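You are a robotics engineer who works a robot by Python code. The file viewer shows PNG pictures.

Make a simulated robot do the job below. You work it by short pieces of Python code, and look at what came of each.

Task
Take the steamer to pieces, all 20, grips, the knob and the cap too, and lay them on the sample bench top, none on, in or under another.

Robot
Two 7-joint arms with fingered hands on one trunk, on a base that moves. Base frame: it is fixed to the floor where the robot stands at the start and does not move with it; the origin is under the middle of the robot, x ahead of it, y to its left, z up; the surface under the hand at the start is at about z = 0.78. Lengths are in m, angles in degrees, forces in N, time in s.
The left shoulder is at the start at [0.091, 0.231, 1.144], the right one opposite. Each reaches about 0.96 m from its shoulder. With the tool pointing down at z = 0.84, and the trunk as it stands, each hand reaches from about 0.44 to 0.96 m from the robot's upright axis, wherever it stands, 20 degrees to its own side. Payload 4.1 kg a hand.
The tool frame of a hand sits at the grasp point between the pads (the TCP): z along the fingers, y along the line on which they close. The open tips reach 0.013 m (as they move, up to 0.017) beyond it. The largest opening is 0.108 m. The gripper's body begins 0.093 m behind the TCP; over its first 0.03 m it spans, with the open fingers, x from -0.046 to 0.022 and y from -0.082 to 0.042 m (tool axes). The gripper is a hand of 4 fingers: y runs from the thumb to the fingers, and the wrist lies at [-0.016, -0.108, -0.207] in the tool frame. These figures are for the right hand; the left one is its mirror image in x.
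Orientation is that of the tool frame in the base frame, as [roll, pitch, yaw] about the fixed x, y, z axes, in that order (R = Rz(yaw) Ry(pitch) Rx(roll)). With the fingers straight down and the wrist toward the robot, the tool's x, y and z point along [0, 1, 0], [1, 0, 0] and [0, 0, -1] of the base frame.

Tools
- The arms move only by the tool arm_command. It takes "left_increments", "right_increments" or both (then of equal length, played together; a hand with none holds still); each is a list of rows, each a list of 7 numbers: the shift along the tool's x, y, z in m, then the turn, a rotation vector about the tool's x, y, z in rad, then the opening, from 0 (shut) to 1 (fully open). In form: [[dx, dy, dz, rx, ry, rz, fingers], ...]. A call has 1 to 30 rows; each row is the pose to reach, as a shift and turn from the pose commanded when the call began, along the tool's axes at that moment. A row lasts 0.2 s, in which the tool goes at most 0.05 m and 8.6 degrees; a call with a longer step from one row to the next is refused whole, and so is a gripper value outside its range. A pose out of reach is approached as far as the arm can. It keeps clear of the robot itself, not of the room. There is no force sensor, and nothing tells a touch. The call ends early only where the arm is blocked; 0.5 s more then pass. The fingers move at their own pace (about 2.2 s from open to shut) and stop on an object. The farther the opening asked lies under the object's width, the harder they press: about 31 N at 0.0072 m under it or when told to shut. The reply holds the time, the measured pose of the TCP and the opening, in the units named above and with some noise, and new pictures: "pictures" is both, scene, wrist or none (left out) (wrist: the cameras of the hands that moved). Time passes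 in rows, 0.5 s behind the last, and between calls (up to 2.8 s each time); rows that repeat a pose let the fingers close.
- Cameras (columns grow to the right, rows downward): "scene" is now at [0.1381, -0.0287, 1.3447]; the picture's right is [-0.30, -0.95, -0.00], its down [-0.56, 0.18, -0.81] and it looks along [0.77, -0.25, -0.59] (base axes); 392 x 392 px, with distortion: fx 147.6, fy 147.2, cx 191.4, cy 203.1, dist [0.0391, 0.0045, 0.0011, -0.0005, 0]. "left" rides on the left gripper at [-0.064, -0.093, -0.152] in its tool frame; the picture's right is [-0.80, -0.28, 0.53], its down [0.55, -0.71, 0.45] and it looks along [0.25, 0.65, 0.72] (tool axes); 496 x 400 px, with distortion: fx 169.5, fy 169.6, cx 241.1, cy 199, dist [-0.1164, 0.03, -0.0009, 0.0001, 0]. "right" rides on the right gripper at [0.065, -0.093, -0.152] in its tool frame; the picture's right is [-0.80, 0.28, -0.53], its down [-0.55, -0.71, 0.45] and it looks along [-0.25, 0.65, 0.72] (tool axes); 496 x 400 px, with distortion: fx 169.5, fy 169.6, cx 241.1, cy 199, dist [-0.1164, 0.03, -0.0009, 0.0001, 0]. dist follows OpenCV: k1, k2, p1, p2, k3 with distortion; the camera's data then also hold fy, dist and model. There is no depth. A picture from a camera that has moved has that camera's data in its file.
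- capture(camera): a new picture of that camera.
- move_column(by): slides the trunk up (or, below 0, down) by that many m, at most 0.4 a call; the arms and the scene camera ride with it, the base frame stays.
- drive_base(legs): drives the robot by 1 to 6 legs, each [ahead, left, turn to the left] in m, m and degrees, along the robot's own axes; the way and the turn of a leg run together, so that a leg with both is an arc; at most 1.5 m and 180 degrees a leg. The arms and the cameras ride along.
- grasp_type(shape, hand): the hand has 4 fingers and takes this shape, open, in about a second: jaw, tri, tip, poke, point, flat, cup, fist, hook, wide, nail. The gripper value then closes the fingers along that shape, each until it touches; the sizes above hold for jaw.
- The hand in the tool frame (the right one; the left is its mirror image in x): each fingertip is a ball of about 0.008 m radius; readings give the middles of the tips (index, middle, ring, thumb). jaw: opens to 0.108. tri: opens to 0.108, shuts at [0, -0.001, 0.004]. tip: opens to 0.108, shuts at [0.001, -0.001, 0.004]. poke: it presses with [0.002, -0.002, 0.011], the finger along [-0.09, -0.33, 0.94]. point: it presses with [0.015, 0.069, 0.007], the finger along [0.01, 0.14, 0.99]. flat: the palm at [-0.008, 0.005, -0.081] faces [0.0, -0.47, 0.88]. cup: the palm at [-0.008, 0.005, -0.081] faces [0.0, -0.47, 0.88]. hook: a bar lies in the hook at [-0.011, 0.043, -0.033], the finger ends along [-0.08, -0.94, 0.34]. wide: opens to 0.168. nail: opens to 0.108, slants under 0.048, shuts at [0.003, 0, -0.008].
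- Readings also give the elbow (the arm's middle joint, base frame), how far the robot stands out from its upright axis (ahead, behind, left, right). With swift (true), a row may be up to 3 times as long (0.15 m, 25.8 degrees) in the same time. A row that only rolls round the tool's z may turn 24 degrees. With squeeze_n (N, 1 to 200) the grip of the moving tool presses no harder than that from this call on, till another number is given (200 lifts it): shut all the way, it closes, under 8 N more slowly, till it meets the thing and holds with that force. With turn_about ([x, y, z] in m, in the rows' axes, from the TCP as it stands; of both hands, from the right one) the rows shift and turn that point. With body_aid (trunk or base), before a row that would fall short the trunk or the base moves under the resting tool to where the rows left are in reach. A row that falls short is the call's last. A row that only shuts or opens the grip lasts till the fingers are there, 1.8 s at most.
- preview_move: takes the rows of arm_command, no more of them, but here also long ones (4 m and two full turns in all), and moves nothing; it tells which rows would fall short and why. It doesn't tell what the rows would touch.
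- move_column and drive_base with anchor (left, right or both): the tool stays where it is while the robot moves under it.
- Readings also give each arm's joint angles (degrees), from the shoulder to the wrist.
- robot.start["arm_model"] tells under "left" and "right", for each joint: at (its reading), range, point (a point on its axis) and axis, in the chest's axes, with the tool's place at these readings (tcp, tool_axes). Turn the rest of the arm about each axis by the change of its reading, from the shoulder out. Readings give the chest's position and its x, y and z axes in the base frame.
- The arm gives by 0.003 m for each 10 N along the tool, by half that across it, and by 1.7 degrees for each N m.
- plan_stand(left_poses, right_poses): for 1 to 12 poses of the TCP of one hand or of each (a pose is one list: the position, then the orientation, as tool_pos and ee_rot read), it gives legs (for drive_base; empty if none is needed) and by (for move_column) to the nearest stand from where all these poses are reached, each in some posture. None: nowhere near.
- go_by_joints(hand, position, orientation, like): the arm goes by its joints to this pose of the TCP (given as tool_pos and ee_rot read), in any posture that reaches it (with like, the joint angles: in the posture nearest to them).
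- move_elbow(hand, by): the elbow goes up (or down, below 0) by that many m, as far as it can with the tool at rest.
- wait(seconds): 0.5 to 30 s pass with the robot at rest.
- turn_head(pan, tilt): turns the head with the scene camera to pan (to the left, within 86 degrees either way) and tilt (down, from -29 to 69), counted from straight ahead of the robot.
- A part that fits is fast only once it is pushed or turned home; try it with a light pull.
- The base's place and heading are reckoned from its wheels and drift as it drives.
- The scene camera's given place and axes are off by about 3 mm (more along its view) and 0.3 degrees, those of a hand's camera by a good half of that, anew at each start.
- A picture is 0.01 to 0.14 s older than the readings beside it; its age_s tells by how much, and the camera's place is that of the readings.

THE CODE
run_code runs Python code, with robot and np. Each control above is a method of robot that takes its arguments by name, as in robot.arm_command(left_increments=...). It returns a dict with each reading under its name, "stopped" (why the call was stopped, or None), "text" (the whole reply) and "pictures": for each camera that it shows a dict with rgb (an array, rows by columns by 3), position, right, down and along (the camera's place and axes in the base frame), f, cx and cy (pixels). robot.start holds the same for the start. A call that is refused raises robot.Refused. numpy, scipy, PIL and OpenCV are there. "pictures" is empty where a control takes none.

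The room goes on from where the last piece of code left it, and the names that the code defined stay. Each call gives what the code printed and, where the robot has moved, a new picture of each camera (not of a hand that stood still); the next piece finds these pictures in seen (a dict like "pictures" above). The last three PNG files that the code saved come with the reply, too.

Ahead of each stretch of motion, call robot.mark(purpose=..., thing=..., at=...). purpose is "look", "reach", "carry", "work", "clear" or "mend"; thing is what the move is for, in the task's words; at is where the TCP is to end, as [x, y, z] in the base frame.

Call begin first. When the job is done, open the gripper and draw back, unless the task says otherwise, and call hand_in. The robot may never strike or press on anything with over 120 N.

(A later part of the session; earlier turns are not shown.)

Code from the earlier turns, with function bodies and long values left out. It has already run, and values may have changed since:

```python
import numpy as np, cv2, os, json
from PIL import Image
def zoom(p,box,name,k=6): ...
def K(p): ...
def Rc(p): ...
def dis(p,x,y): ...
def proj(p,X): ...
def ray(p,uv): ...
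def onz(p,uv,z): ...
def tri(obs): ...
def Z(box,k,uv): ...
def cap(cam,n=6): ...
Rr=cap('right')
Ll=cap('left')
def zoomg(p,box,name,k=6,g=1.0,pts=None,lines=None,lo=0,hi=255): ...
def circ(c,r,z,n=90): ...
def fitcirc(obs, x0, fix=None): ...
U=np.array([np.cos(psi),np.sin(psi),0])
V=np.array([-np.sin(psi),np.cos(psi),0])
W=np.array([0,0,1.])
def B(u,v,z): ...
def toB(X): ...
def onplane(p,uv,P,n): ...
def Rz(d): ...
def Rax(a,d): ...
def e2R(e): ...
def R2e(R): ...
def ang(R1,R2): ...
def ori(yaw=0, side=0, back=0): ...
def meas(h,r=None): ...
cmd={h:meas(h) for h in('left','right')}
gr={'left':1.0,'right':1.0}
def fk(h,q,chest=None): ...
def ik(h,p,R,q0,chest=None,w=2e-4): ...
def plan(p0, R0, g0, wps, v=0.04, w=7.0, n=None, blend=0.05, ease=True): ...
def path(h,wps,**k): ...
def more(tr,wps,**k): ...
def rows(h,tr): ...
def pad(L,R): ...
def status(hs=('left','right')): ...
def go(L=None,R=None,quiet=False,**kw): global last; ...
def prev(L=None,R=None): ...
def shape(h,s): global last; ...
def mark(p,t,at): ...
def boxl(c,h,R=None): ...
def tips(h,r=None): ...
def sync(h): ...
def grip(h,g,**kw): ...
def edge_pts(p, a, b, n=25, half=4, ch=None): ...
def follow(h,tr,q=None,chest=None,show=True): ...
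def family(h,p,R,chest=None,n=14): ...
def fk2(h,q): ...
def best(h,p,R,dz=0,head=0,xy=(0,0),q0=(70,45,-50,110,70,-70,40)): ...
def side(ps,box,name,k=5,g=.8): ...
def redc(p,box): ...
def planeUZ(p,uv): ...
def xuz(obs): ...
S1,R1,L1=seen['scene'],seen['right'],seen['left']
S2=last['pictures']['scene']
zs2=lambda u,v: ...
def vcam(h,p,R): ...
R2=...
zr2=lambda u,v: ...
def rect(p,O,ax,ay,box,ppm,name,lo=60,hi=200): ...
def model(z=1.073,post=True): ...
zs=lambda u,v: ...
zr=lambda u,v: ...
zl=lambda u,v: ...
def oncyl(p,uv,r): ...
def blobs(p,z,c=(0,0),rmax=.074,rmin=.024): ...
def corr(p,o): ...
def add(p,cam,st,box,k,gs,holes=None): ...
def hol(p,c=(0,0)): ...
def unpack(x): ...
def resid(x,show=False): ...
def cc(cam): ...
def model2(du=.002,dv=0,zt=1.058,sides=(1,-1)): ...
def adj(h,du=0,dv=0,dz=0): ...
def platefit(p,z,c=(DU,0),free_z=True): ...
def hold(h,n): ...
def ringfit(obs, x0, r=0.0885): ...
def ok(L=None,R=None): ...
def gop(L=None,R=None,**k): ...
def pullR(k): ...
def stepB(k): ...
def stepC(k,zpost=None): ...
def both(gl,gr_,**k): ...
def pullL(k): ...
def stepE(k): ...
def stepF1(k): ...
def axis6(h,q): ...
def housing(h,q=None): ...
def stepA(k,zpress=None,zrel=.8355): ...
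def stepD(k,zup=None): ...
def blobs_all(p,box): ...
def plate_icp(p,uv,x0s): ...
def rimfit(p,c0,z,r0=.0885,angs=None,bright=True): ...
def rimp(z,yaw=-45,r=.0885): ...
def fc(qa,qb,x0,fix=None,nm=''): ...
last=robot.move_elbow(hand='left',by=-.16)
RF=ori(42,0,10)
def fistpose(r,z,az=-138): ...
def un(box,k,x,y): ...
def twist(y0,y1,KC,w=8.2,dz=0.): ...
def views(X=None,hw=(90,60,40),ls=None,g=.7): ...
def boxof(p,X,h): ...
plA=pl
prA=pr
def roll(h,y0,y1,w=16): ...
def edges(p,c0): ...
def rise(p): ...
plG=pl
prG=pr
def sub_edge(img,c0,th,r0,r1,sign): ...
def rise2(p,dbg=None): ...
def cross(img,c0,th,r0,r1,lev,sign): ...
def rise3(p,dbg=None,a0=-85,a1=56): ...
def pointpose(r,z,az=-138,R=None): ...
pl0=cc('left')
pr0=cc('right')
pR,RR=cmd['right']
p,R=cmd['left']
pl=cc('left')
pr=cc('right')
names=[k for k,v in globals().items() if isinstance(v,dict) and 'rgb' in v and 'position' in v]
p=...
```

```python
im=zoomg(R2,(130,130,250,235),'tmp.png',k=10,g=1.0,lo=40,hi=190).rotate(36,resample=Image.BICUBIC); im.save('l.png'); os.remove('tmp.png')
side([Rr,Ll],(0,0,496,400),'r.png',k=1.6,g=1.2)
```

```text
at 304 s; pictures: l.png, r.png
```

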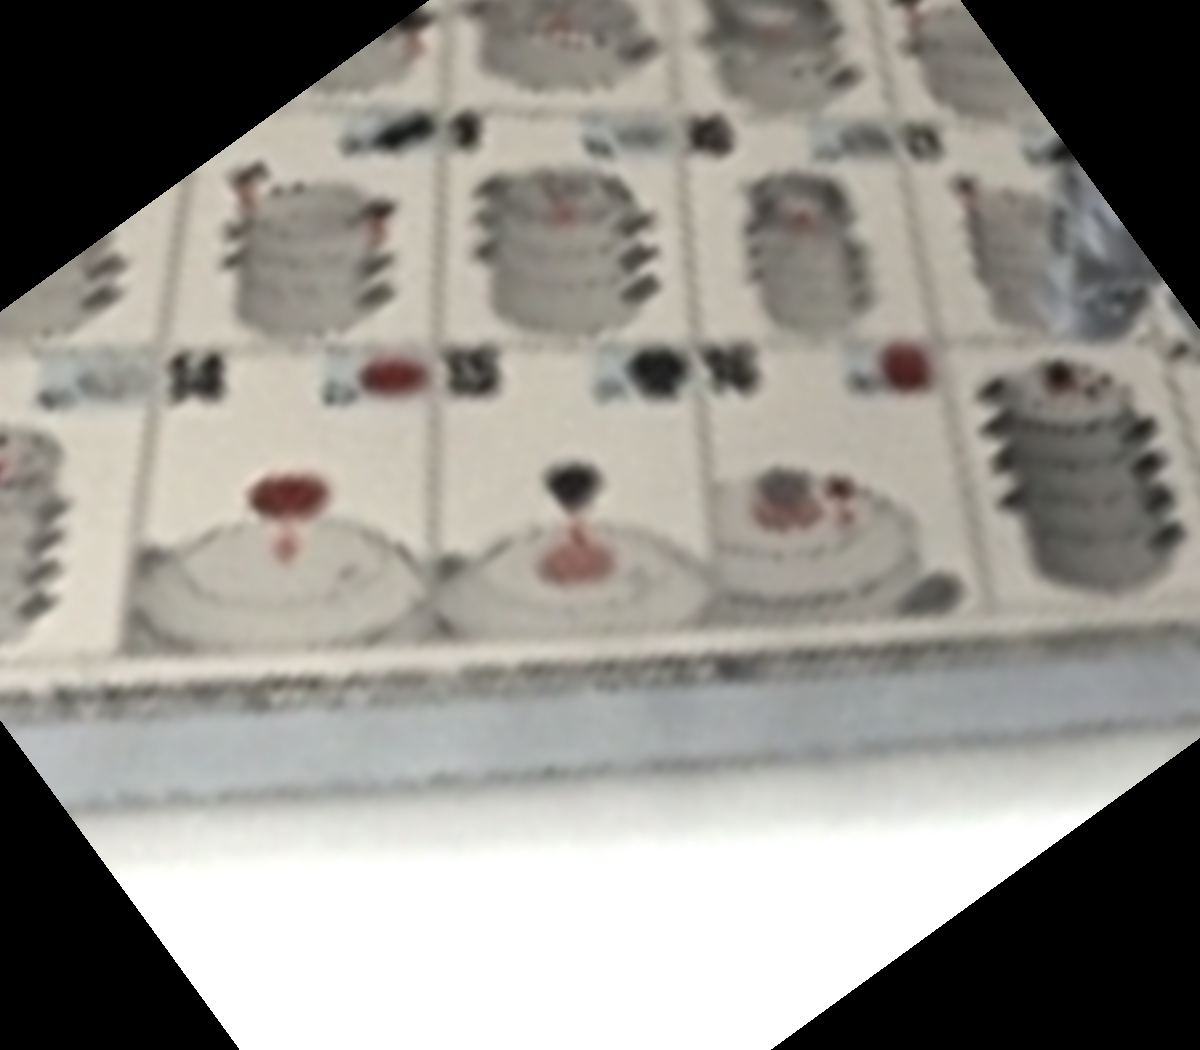

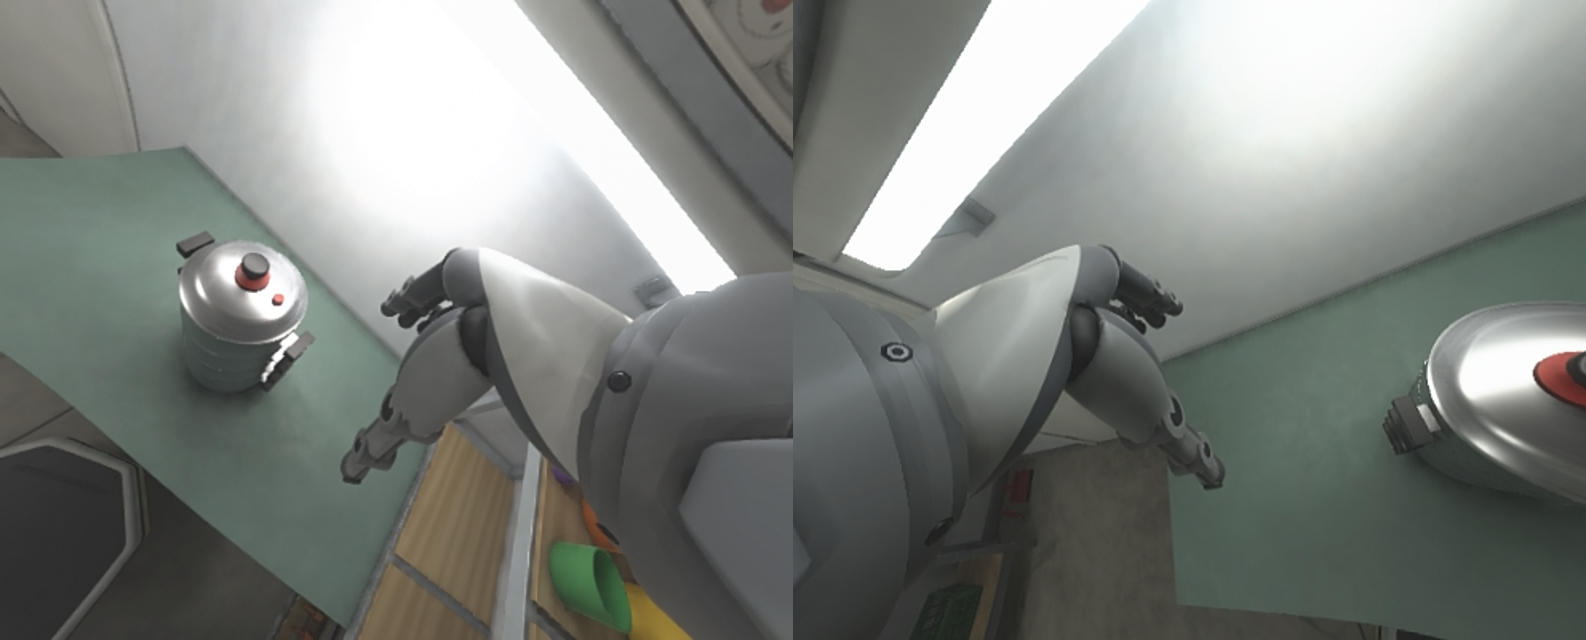

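```python
pR,RR=cmd['right']; p,R=cmd['left']
mark('clear','knob',p-W*0.008)
go([(p-W*0.005,R,0.),(p-W*0.009,R,0.)],None,quiet=True)
grip('left',0.42)
p,R=cmd['left']
pg=B(-0.0685,0.3575,0.8475)
trr=path('right',[(pR+W*0.035,None,None),(B(-0.175,0.14,0.86),RF,None)],v=0.045,blend=0.02)
tl=[(p+(pg-p)*.6,R,0.42),(pg,R,0.42),(pg,R,0.42)]
cmd0=cmd['left']; cmd['left']=(pg,R); tl+=roll('left',-62,-130,12); cmd['left']=cmd0
print(len(tl),len(trr)); q=follow('left',tl); print(housing('left',q))
prev(tl,trr)
```

```text
t 306.9
left B [-0.0683  0.3592  0.8434] err mm [-0.8  1.4  0.4] rot [-0.  -0.2 -0. ] w 0.0471 q [101.9, 73.7, -134.4, 124.8, 61.9, -5.6, 23.5] elb [-0.2897  0.6388  1.2808]
10 6
[ 105.   54. -146.   88.   -6.   58.   41.] maxerr 0.001 elb [-0.21  0.54  1.28] wr [-0.01  0.4   1.01]
(array([-0.01 ,  0.516,  1.016]), 0.978)
every row is in reach
left fingertips at the last pose, as now bent (base frame): [[0.544, 0.136, 0.844], [0.553, 0.121, 0.844], [0.595, 0.129, 0.908], [0.6, 0.162, 0.845]]
right fingertips at the last pose, as now bent (base frame): [[0.471, 0.006, 0.873], [0.408, -0.058, 0.919], [0.412, -0.074, 0.924], [0.438, -0.017, 0.894]]
at 307 s; pictures: scene, left
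```

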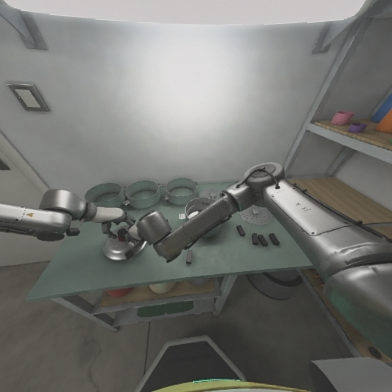

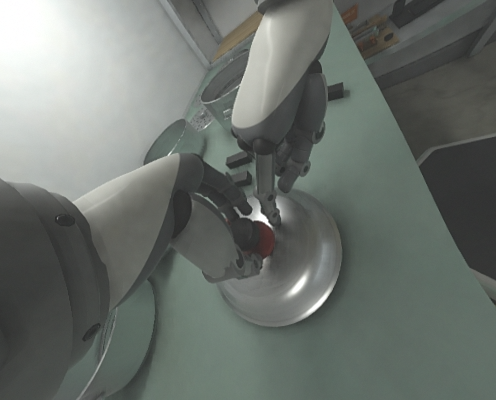

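```python
mark('reach','knob',pg)
go(tl,trr)
pl=cc('left'); pr=cc('right'); ps=cc('scene'); plJ=pl; prJ=pr
print(rise3(pl))
LC=B(-0.0685,0.3575,0)
views(hw=(50,40,40),ls=[circ(LC,.0237,.8245),circ(LC,.017,.853)])
```

```text
t 310.9
left B [-0.0686  0.358   0.8496] err mm [-0.1  0.5  2.1] rot [-0.1  0.   0.3] w 0.047 q [61.0, 62.4, -59.2, 102.6, 119.4, -82.5, -81.0] elb [-0.2576  0.6385  1.106 ]
right B [-0.1778  0.1358  0.862 ] err mm [-2.8 -4.2  2. ] rot [ 0.1  0.4 -0.1] w 0.1036 q [73.8, 46.2, -101.1, 143.8, 9.6, -68.8, 90.9] elb [-0.1931 -0.2986  1.0995]
(array([-0.0689,  0.36  ]), np.float64(0.8404), np.float64(0.8), np.float64(1.79))
at 311 s; pictures: scene, right, left, l.png, r.png, s.png
```

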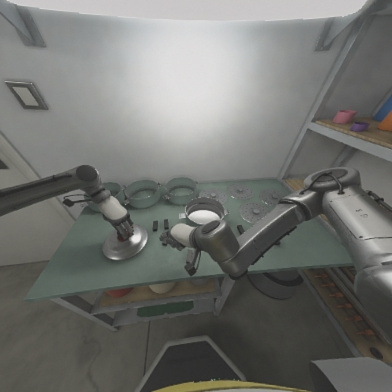

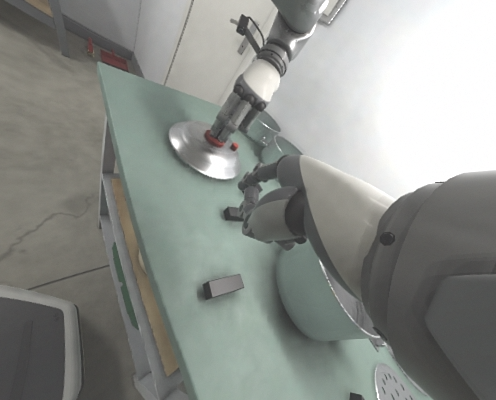

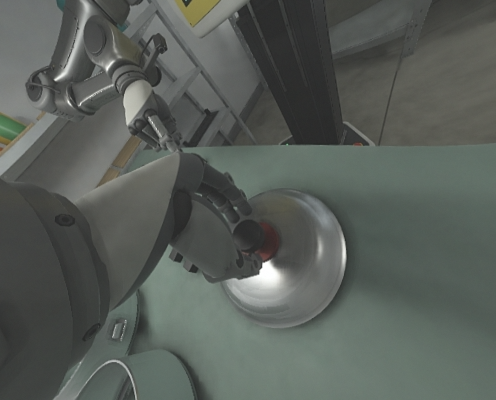

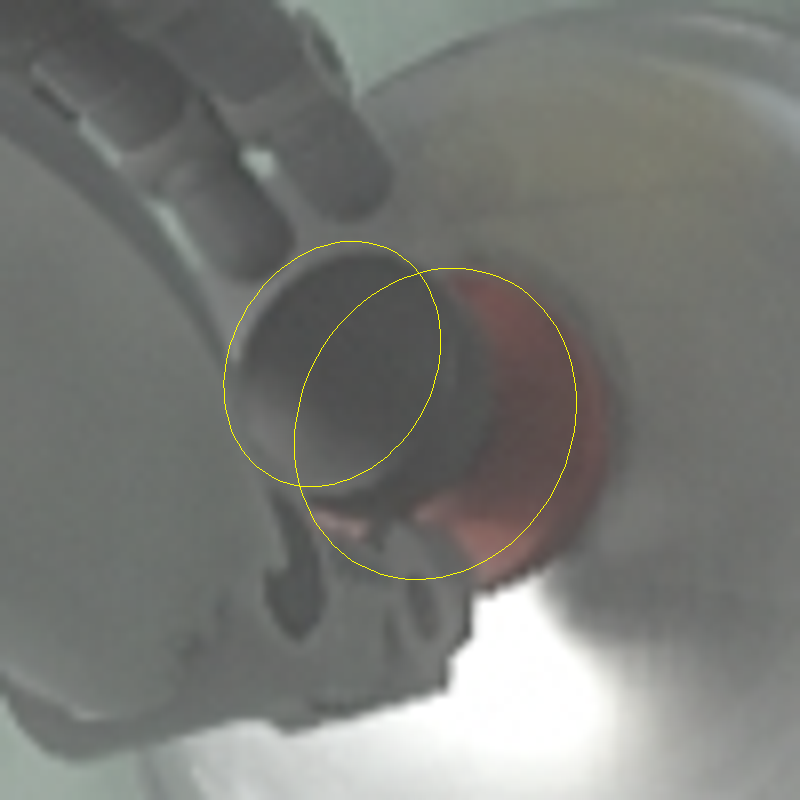

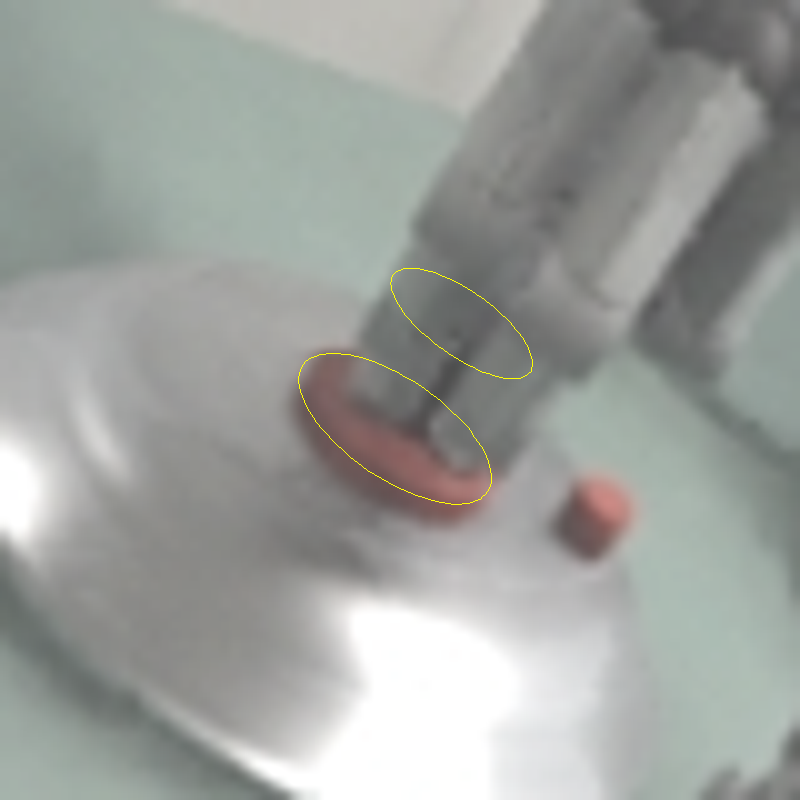

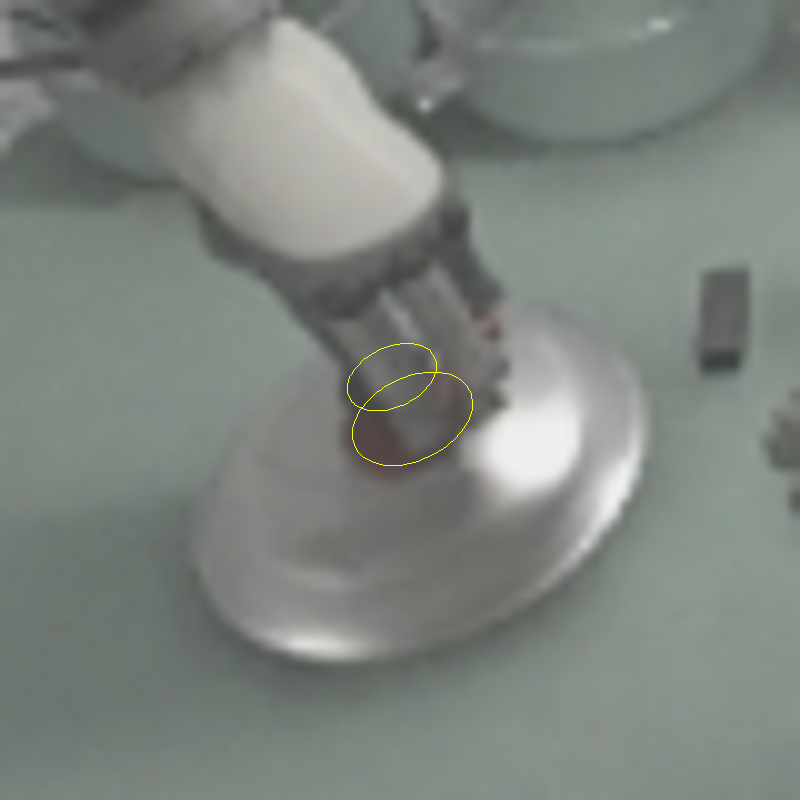

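```python
def rollcmd(y0,y1,w=14,first=None,**kw):
    global last
    p0,R0=cmd['left']; p=p0 if first is None else first; sh=list(R0.T@(p-p0))
    n=int(np.ceil(abs(y1-y0)/w+1.6)); wt=np.ones(n); wt[0]=.35; wt[1]=.8; wt[-1]=.4; wt[-2]=.85
    rws=[] if first is None else [sh+[0,0,0,gr['left']]]
    rws+=[sh+[0,0,-np.radians((y1-y0)*t),gr['left']] for t in np.cumsum(wt)/wt.sum()]
    rws=[[float(x) for x in r] for r in rws]
    pv=robot.preview_move(left_increments=rws)
    if 'every row is in reach' not in pv['text']: print(pv['text']); raise RuntimeError('reach')
    last=robot.arm_command(left_increments=rws,**kw); cmd['left']=(p,ori(y1))
    if last['stopped']: print(last['text']); raise RuntimeError('stopped')
    print('t',last['t']); status(['left'])
p,R=cmd['left']; p=p+V*0.0013-W*0.001
go([(p,R,0.36)],quiet=True)
grip('left',0.0); print(last['left_fingertips'])
mark('work','knob',p-W*0.0025)
rollcmd(-130,68,14,first=p-W*0.0025)
print(last['left_fingertips'])
pl=cc('left'); pr=cc('right'); plK=pl; prK=pr
print(rise(pl),rise2(pl),rise3(pl))
side([plA,plG,plK],(222,195,302,275),'l.png',k=6,g=.6)
side([prA,prG,prK],(195,115,245,165),'r.png',k=10,g=.6)
```

```text
t 313.5
left B [-0.0693  0.3592  0.8492] err mm [-0.8  0.4  2.7] rot [-0.4  0.1 -0. ] w 0.028 q [60.8, 62.6, -59.1, 102.7, 119.5, -82.5, -81.3] elb [-0.2596  0.6374  1.103 ]
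[[-0.0091, 0.0221, 0.004], [0.0092, 0.0226, 0.0041], [0.0278, -0.007, -0.0664], [0.0017, -0.0207, 0.003]]
t 317.4
left B [-0.068   0.3563  0.8478] err mm [ 0.5 -2.5  3.8] rot [-0.2 -0.3 -0. ] w 0.0267 q [67.2, 54.8, -79.2, 130.1, 59.2, -115.7, 155.7] elb [-0.2218  0.5927  1.0977]
[[-0.009, 0.0223, 0.0041], [0.0086, 0.021, 0.0039], [0.028, -0.0041, -0.0714], [0.0017, -0.0207, 0.003]]
(array([-0.0658,  0.3588,  0.8363]), np.float64(0.44), np.float64(0.59)) (array([-0.065 ,  0.3564]), np.float64(0.8431), np.float64(0.8533), np.float64(0.81), np.float64(0.14), np.float64(0.17)) (array([-0.065 ,  0.3564]), np.float64(0.8457), np.float64(0.84), np.float64(0.29))
at 317 s; pictures: scene, left, l.png, r.png
```

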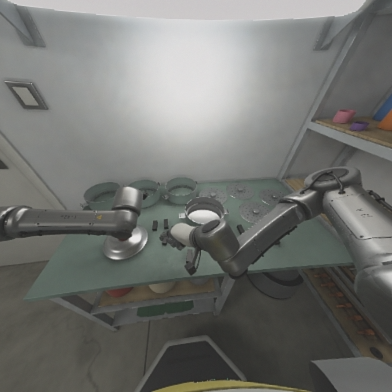

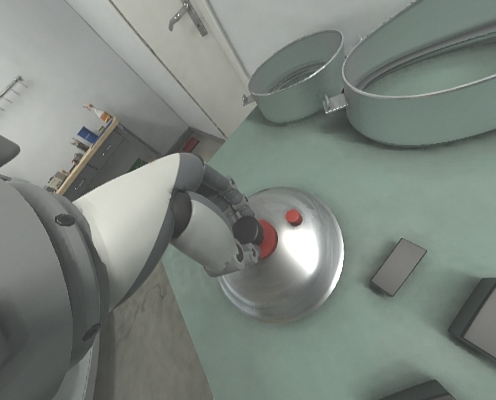

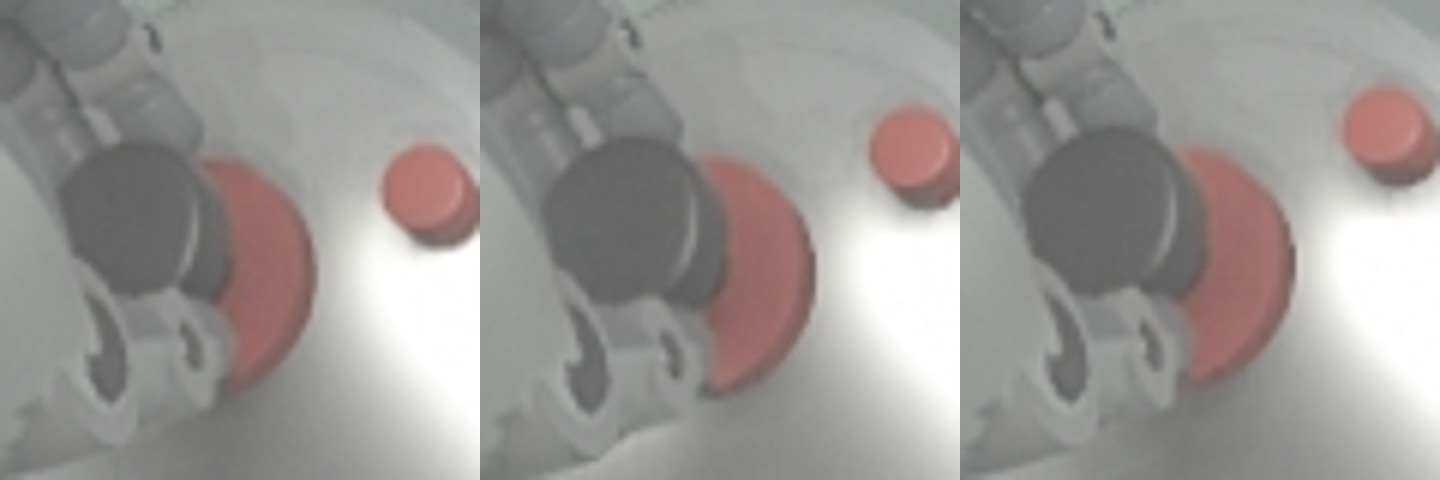

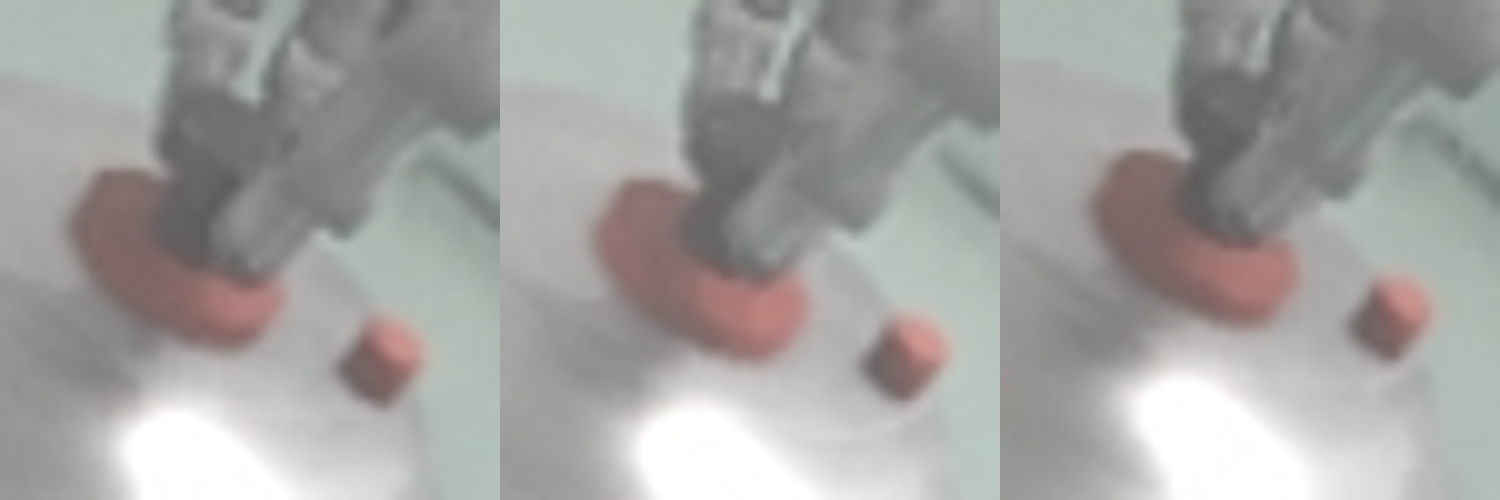

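```python
p,R=cmd['left']
mark('work','knob',p+W*0.007)
go(L=path('left',[(p+W*0.007,None,None)],n=2))
pl=cc('left'); pr=cc('right'); print(rise(pl),rise3(pl))
side([plK,pl],(212,195,322,285),'l.png',k=6,g=.6)
side([prK,pr],(160,105,255,190),'r.png',k=7,g=.6)
```

```text
t 318.3
left B [-0.0699  0.3592  0.8501] err mm [-1.4  0.4 -0.9] rot [-0.2  0.1  0.1] w 0.0264 q [69.8, 55.7, -82.0, 130.6, 60.8, -113.6, 156.9] elb [-0.2209  0.592   1.1143]
(array([-0.0684,  0.3614,  0.8359]), np.float64(0.41), np.float64(0.62)) (array([-0.0674,  0.3593]), np.float64(0.8453), np.float64(0.52), np.float64(0.3))
at 318 s; pictures: scene, l.png, r.png
```

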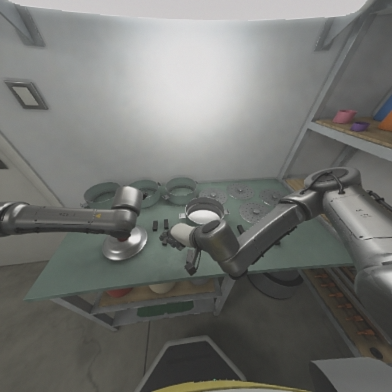

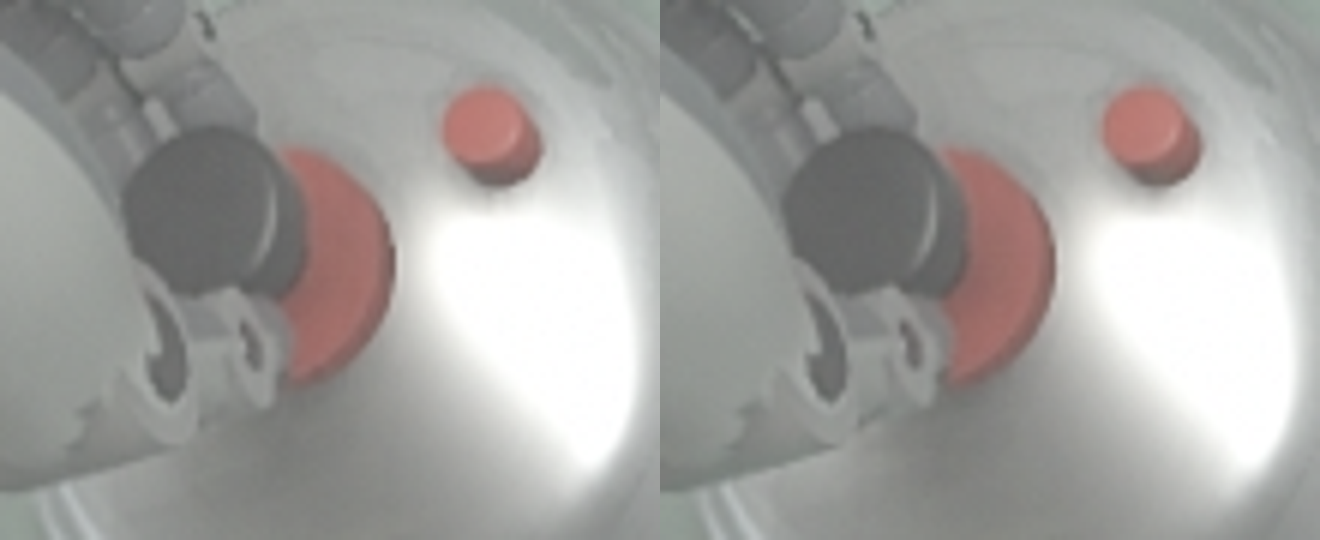

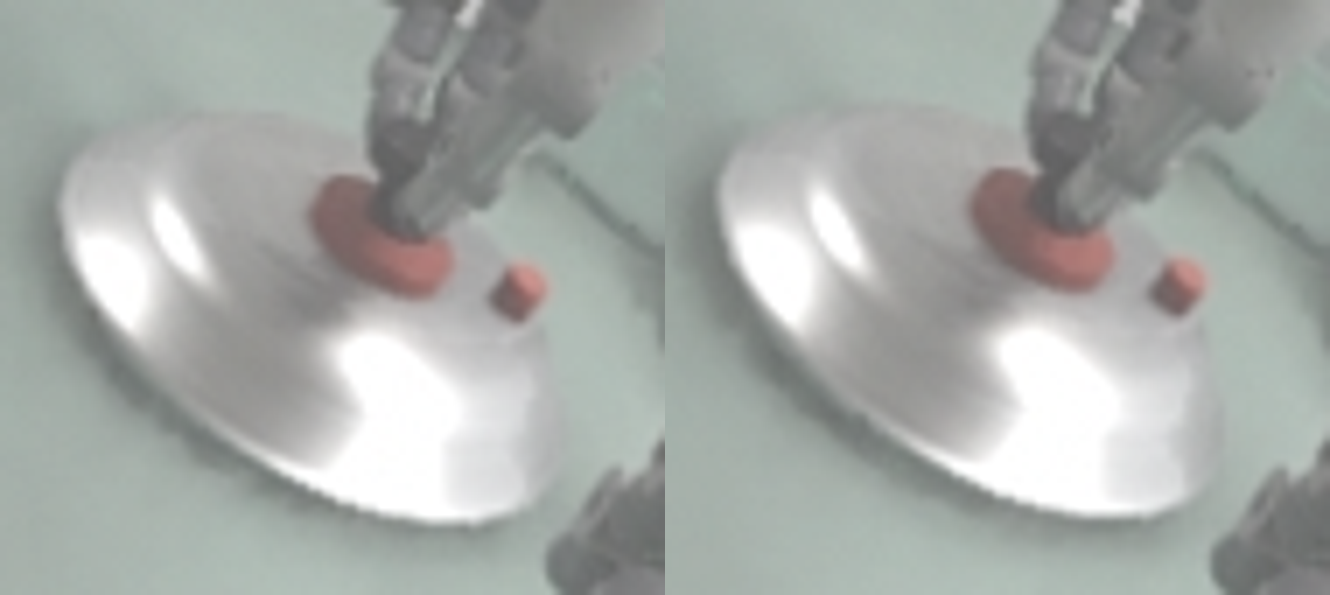

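```python
def stroke(y0=-130,y1=68):
    global last,pl,pr
    p,R=cmd['left']; p=p-W*0.0035
    mark('work','knob',p)
    go([(p,R,0.)],quiet=True); grip('left',0.42,quiet=True)
    mark('reach','knob',p)
    rollcmd(y1,y0,16)
    pl=cc('left'); c=rise3(pl)[0]; m=toB(meas('left')[0]); d=c-np.array([0,0.0005])-m[:2]; print('centre',c,'off',d)
    if np.linalg.norm(d)>0.005: raise RuntimeError('off centre')
    if np.linalg.norm(d)>0.0015:
        p=p+U*d[0]+V*d[1]; go([(p,cmd['left'][1],0.36)],quiet=True)
    grip('left',0.0); print(last['left_fingertips'])
    mark('work','knob',p+W*0.004)
    p0,R0=cmd['left']; n=15; wt=np.ones(n); wt[0]=.35; wt[1]=.8; wt[-1]=.8
    tot=y1-y0; an=list(np.cumsum(wt)/wt.sum()*(tot-11))+[tot-3.5,tot]
    zs=[0.003]*n+[-0.001,-0.004]
    rws=[[0,0,0.003,0,0,0,0.]]+[[0,0,z,0,0,-float(np.radians(a)),0.] for a,z in zip(an,zs)]
    pv=robot.preview_move(left_increments=rws)
    if 'every row is in reach' not in pv['text']: print(pv['text']); raise RuntimeError('reach')
    last=robot.arm_command(left_increments=rws); cmd['left']=(p0+W*0.004,ori(y1))
    if last['stopped']: print(last['text']); raise RuntimeError('stopped')
    print('t',last['t']); status(['left'])
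    pl=cc('left'); pr=cc('right'); print(rise(pl),rise2(pl),rise3(pl))
    side([plK,pl],(212,195,322,285),'l.png',k=6,g=.6)
    side([prK,pr],(160,105,255,190),'r.png',k=7,g=.6)
stroke()
```

```text
t 324.4
left B [-0.0682  0.3573  0.8469] err mm [ 0.3 -1.5 -0.6] rot [-0.1  0.1  0. ] w 0.0461 q [78.6, 65.2, -84.9, 101.6, 131.0, -70.3, -90.0] elb [-0.2448  0.6229  1.1824]
centre [-0.0683  0.3589] off [-0.0001  0.0011]
t 326.1
left B [-0.0682  0.3572  0.8469] err mm [ 0.3 -1.6 -0.6] rot [-0.2  0.1 -0. ] w 0.0272 q [78.6, 65.3, -84.9, 101.6, 131.1, -70.2, -90.0] elb [-0.2448  0.6229  1.1824]
[[-0.0094, 0.0166, 0.0029], [0.0091, 0.0183, 0.0037], [0.0268, -0.0076, -0.0633], [0.0017, -0.0259, 0.0032]]
t 330.2
left B [-0.0685  0.3571  0.852 ] err mm [-0.  -1.7  0.5] rot [-0.1 -0.3  0.1] w 0.0222 q [74.4, 56.5, -85.7, 131.3, 63.4, -111.1, 158.7] elb [-0.2176  0.5889  1.1332]
(array([-0.0702,  0.3568,  0.838 ]), np.float64(0.66), np.float64(0.58)) (array([-0.0699,  0.3542]), np.float64(0.8439), np.float64(0.8543), np.float64(0.74), np.float64(0.08), np.float64(0.23)) (array([-0.0697,  0.3542]), np.float64(0.8468), np.float64(0.97), np.float64(0.23))
at 330 s; pictures: scene, left, l.png, r.png
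```

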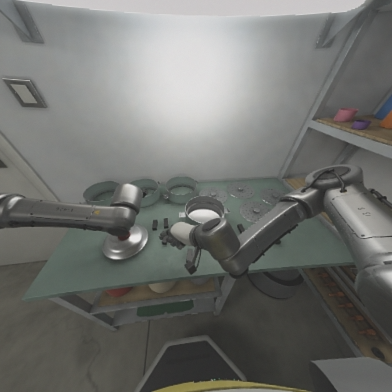

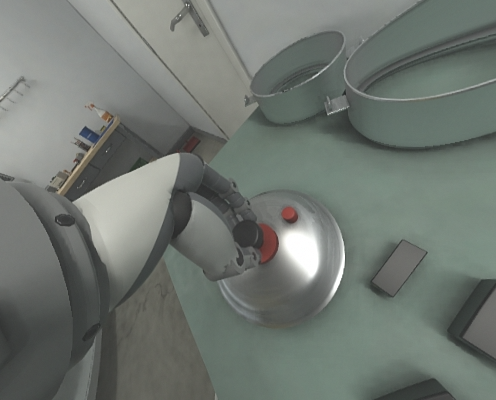

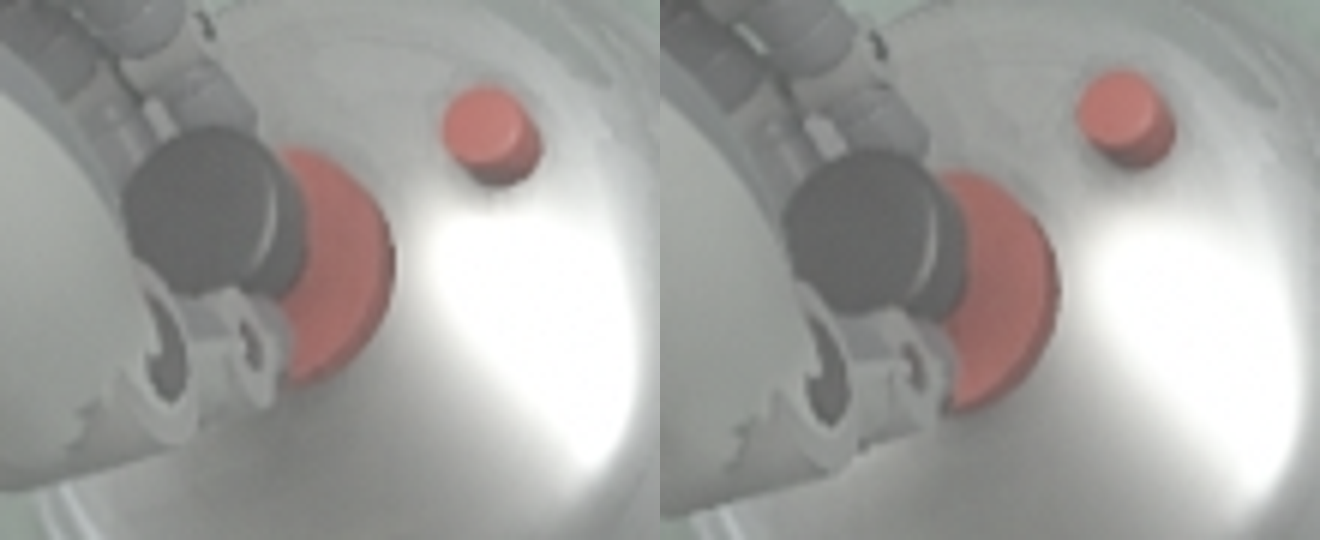

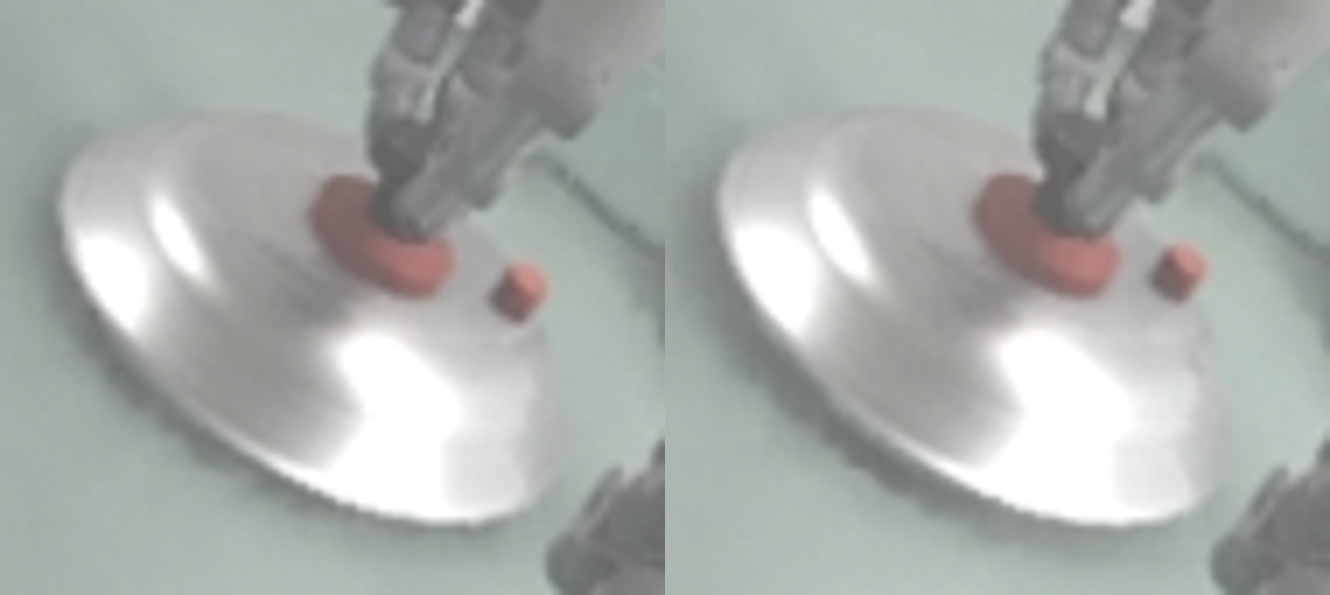

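```python
def stroke(y0=-130,y1=68,dz=0.0):
    global last,pl,pr
    p,R=cmd['left']; p=p-W*0.0035
    mark('work','knob',p)
    go([(p,R,0.)],quiet=True); grip('left',0.42,quiet=True)
    mark('reach','knob',p)
    rollcmd(y1,y0,16)
    pl=cc('left'); c=rise3(pl)[0]; m=toB(meas('left')[0]); d=c-np.array([0,0.0005])-m[:2]; print('centre',c,'off',d)
    if np.linalg.norm(d)>0.007: raise RuntimeError('off centre')
    p=p+U*d[0]+V*d[1]+W*dz; go([(p,cmd['left'][1],0.36)],quiet=True)
    grip('left',0.0); print(last['left_fingertips'])
    mark('work','knob',p+W*0.004)
    p0,R0=cmd['left']; n=15; wt=np.ones(n); wt[0]=.35; wt[1]=.8; wt[-1]=.8
    tot=y1-y0; an=list(np.cumsum(wt)/wt.sum()*(tot-9))+[tot-2,tot]
    zs=[0.0025]*n+[0.000,-0.004]
    rws=[[0,0,0.0025,0,0,0,0.]]+[[0,0,z,0,0,-float(np.radians(a)),0.] for a,z in zip(an,zs)]
    pv=robot.preview_move(left_increments=rws)
    if 'every row is in reach' not in pv['text']: print(pv['text']); raise RuntimeError('reach')
    last=robot.arm_command(left_increments=rws); cmd['left']=(p0+W*0.004,ori(y1))
    if last['stopped']: print(last['text']); raise RuntimeError('stopped')
    print('t',last['t']); status(['left'])
    pl=cc('left'); pr=cc('right'); print(rise(pl),rise2(pl),rise3(pl))
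    side([plK,pl],(212,195,322,285),'l.png',k=6,g=.6)
    side([prK,pr],(160,105,255,190),'r.png',k=7,g=.6)
stroke(dz=0.0015)
```

```text
t 336.7
left B [-0.0686  0.3586  0.849 ] err mm [-0.1 -0.2  1. ] rot [-0.4  0.4 -0.2] w 0.0472 q [83.2, 65.2, -90.5, 101.0, 134.7, -68.6, -92.7] elb [-0.2426  0.6164  1.1984]
centre [-0.0716  0.3551] off [-0.003 -0.004]
t 338.4
left B [-0.0718  0.3535  0.8507] err mm [-0.3 -1.3  1.2] rot [-0.3  0.4 -0.2] w 0.0279 q [83.4, 65.1, -90.5, 101.8, 134.6, -68.1, -91.9] elb [-0.2433  0.6152  1.2001]
[[-0.0094, 0.0235, 0.0043], [0.0111, 0.0203, 0.0028], [0.0274, -0.008, -0.0672], [0.0007, -0.0204, 0.0019]]
t 342.8
left B [-0.0705  0.3544  0.8519] err mm [ 1.  -0.4 -1.6] rot [-0.1 -0.  -0.2] w 0.0271 q [76.1, 56.0, -89.4, 131.1, 63.3, -108.7, 160.4] elb [-0.2113  0.5835  1.15  ]
(array([-0.0692,  0.3564,  0.8373]), np.float64(0.48), np.float64(0.58)) (array([-0.0688,  0.3541]), np.float64(0.8437), np.float64(0.8546), np.float64(0.86), np.float64(0.09), np.float64(0.14)) (array([-0.0686,  0.3539]), np.float64(0.8469), np.float64(0.73), np.float64(0.19))
at 343 s; pictures: scene, left, l.png, r.png
```

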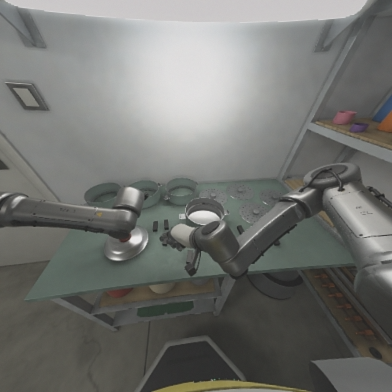

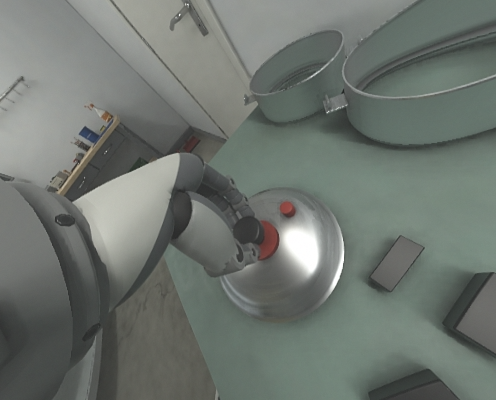

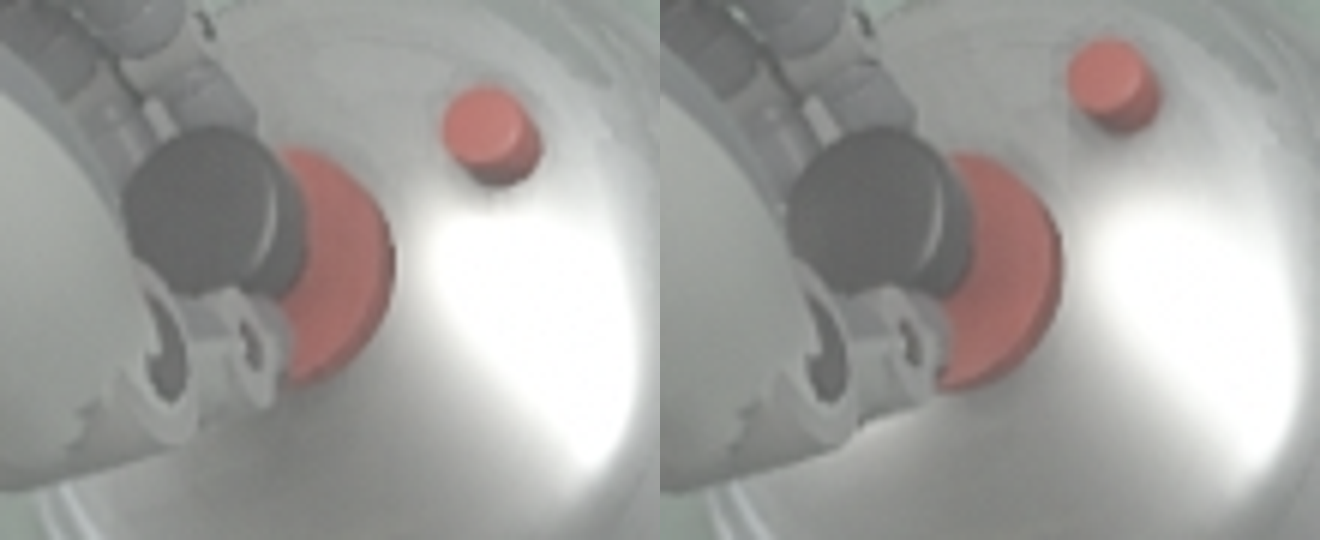

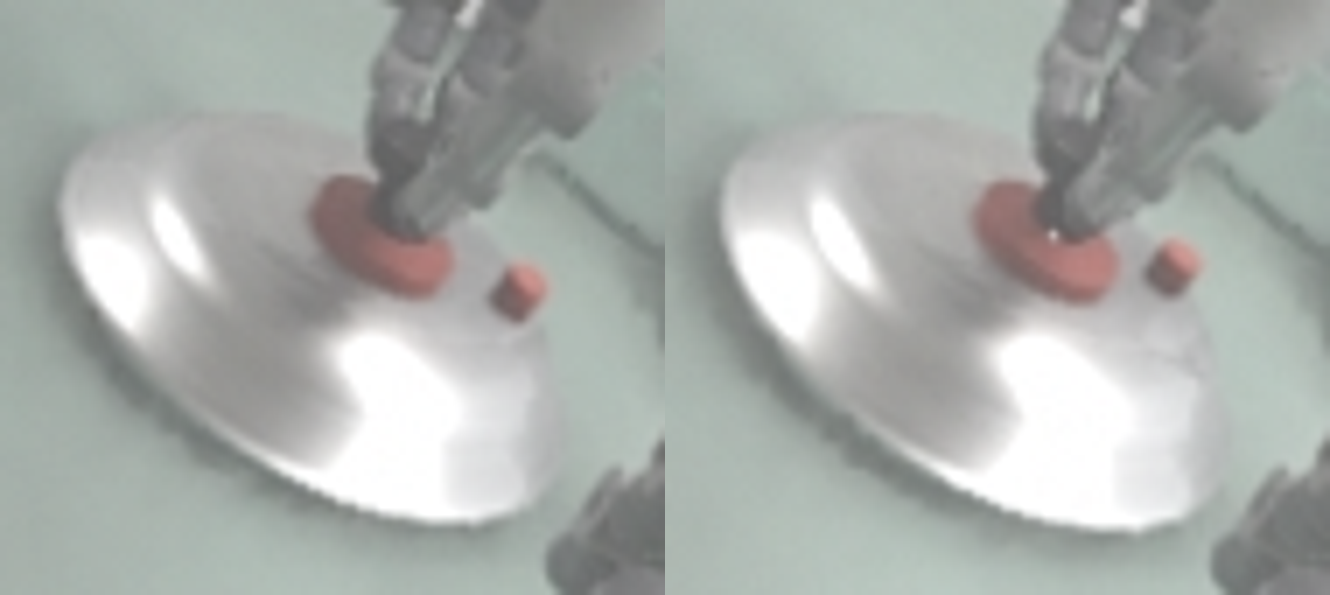

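```python
plL=pl; prL=pr
p,R=cmd['left']
mark('work','knob',p+W*0.006)
go(L=path('left',[(p+W*0.006,None,None)],n=2))
pl=cc('left'); pr=cc('right'); print(rise(pl),rise3(pl))
side([plL,pl],(212,195,322,285),'l.png',k=6,g=.6)
side([prL,pr],(160,105,255,190),'r.png',k=7,g=.6)
```

```text
t 343.8
left B [-0.0705  0.3538  0.8606] err mm [ 0.9 -1.   1.1] rot [-0.1 -0.  -0.2] w 0.0271 q [76.6, 56.2, -88.8, 131.5, 64.3, -109.1, 160.2] elb [-0.211   0.5844  1.1511]
(array([-0.0685,  0.3587,  0.8389]), np.float64(0.62), np.float64(0.86)) (array([-0.068 ,  0.3564]), np.float64(0.8484), np.float64(1.13), np.float64(0.29))
at 344 s; pictures: scene, left, l.png, r.png
```

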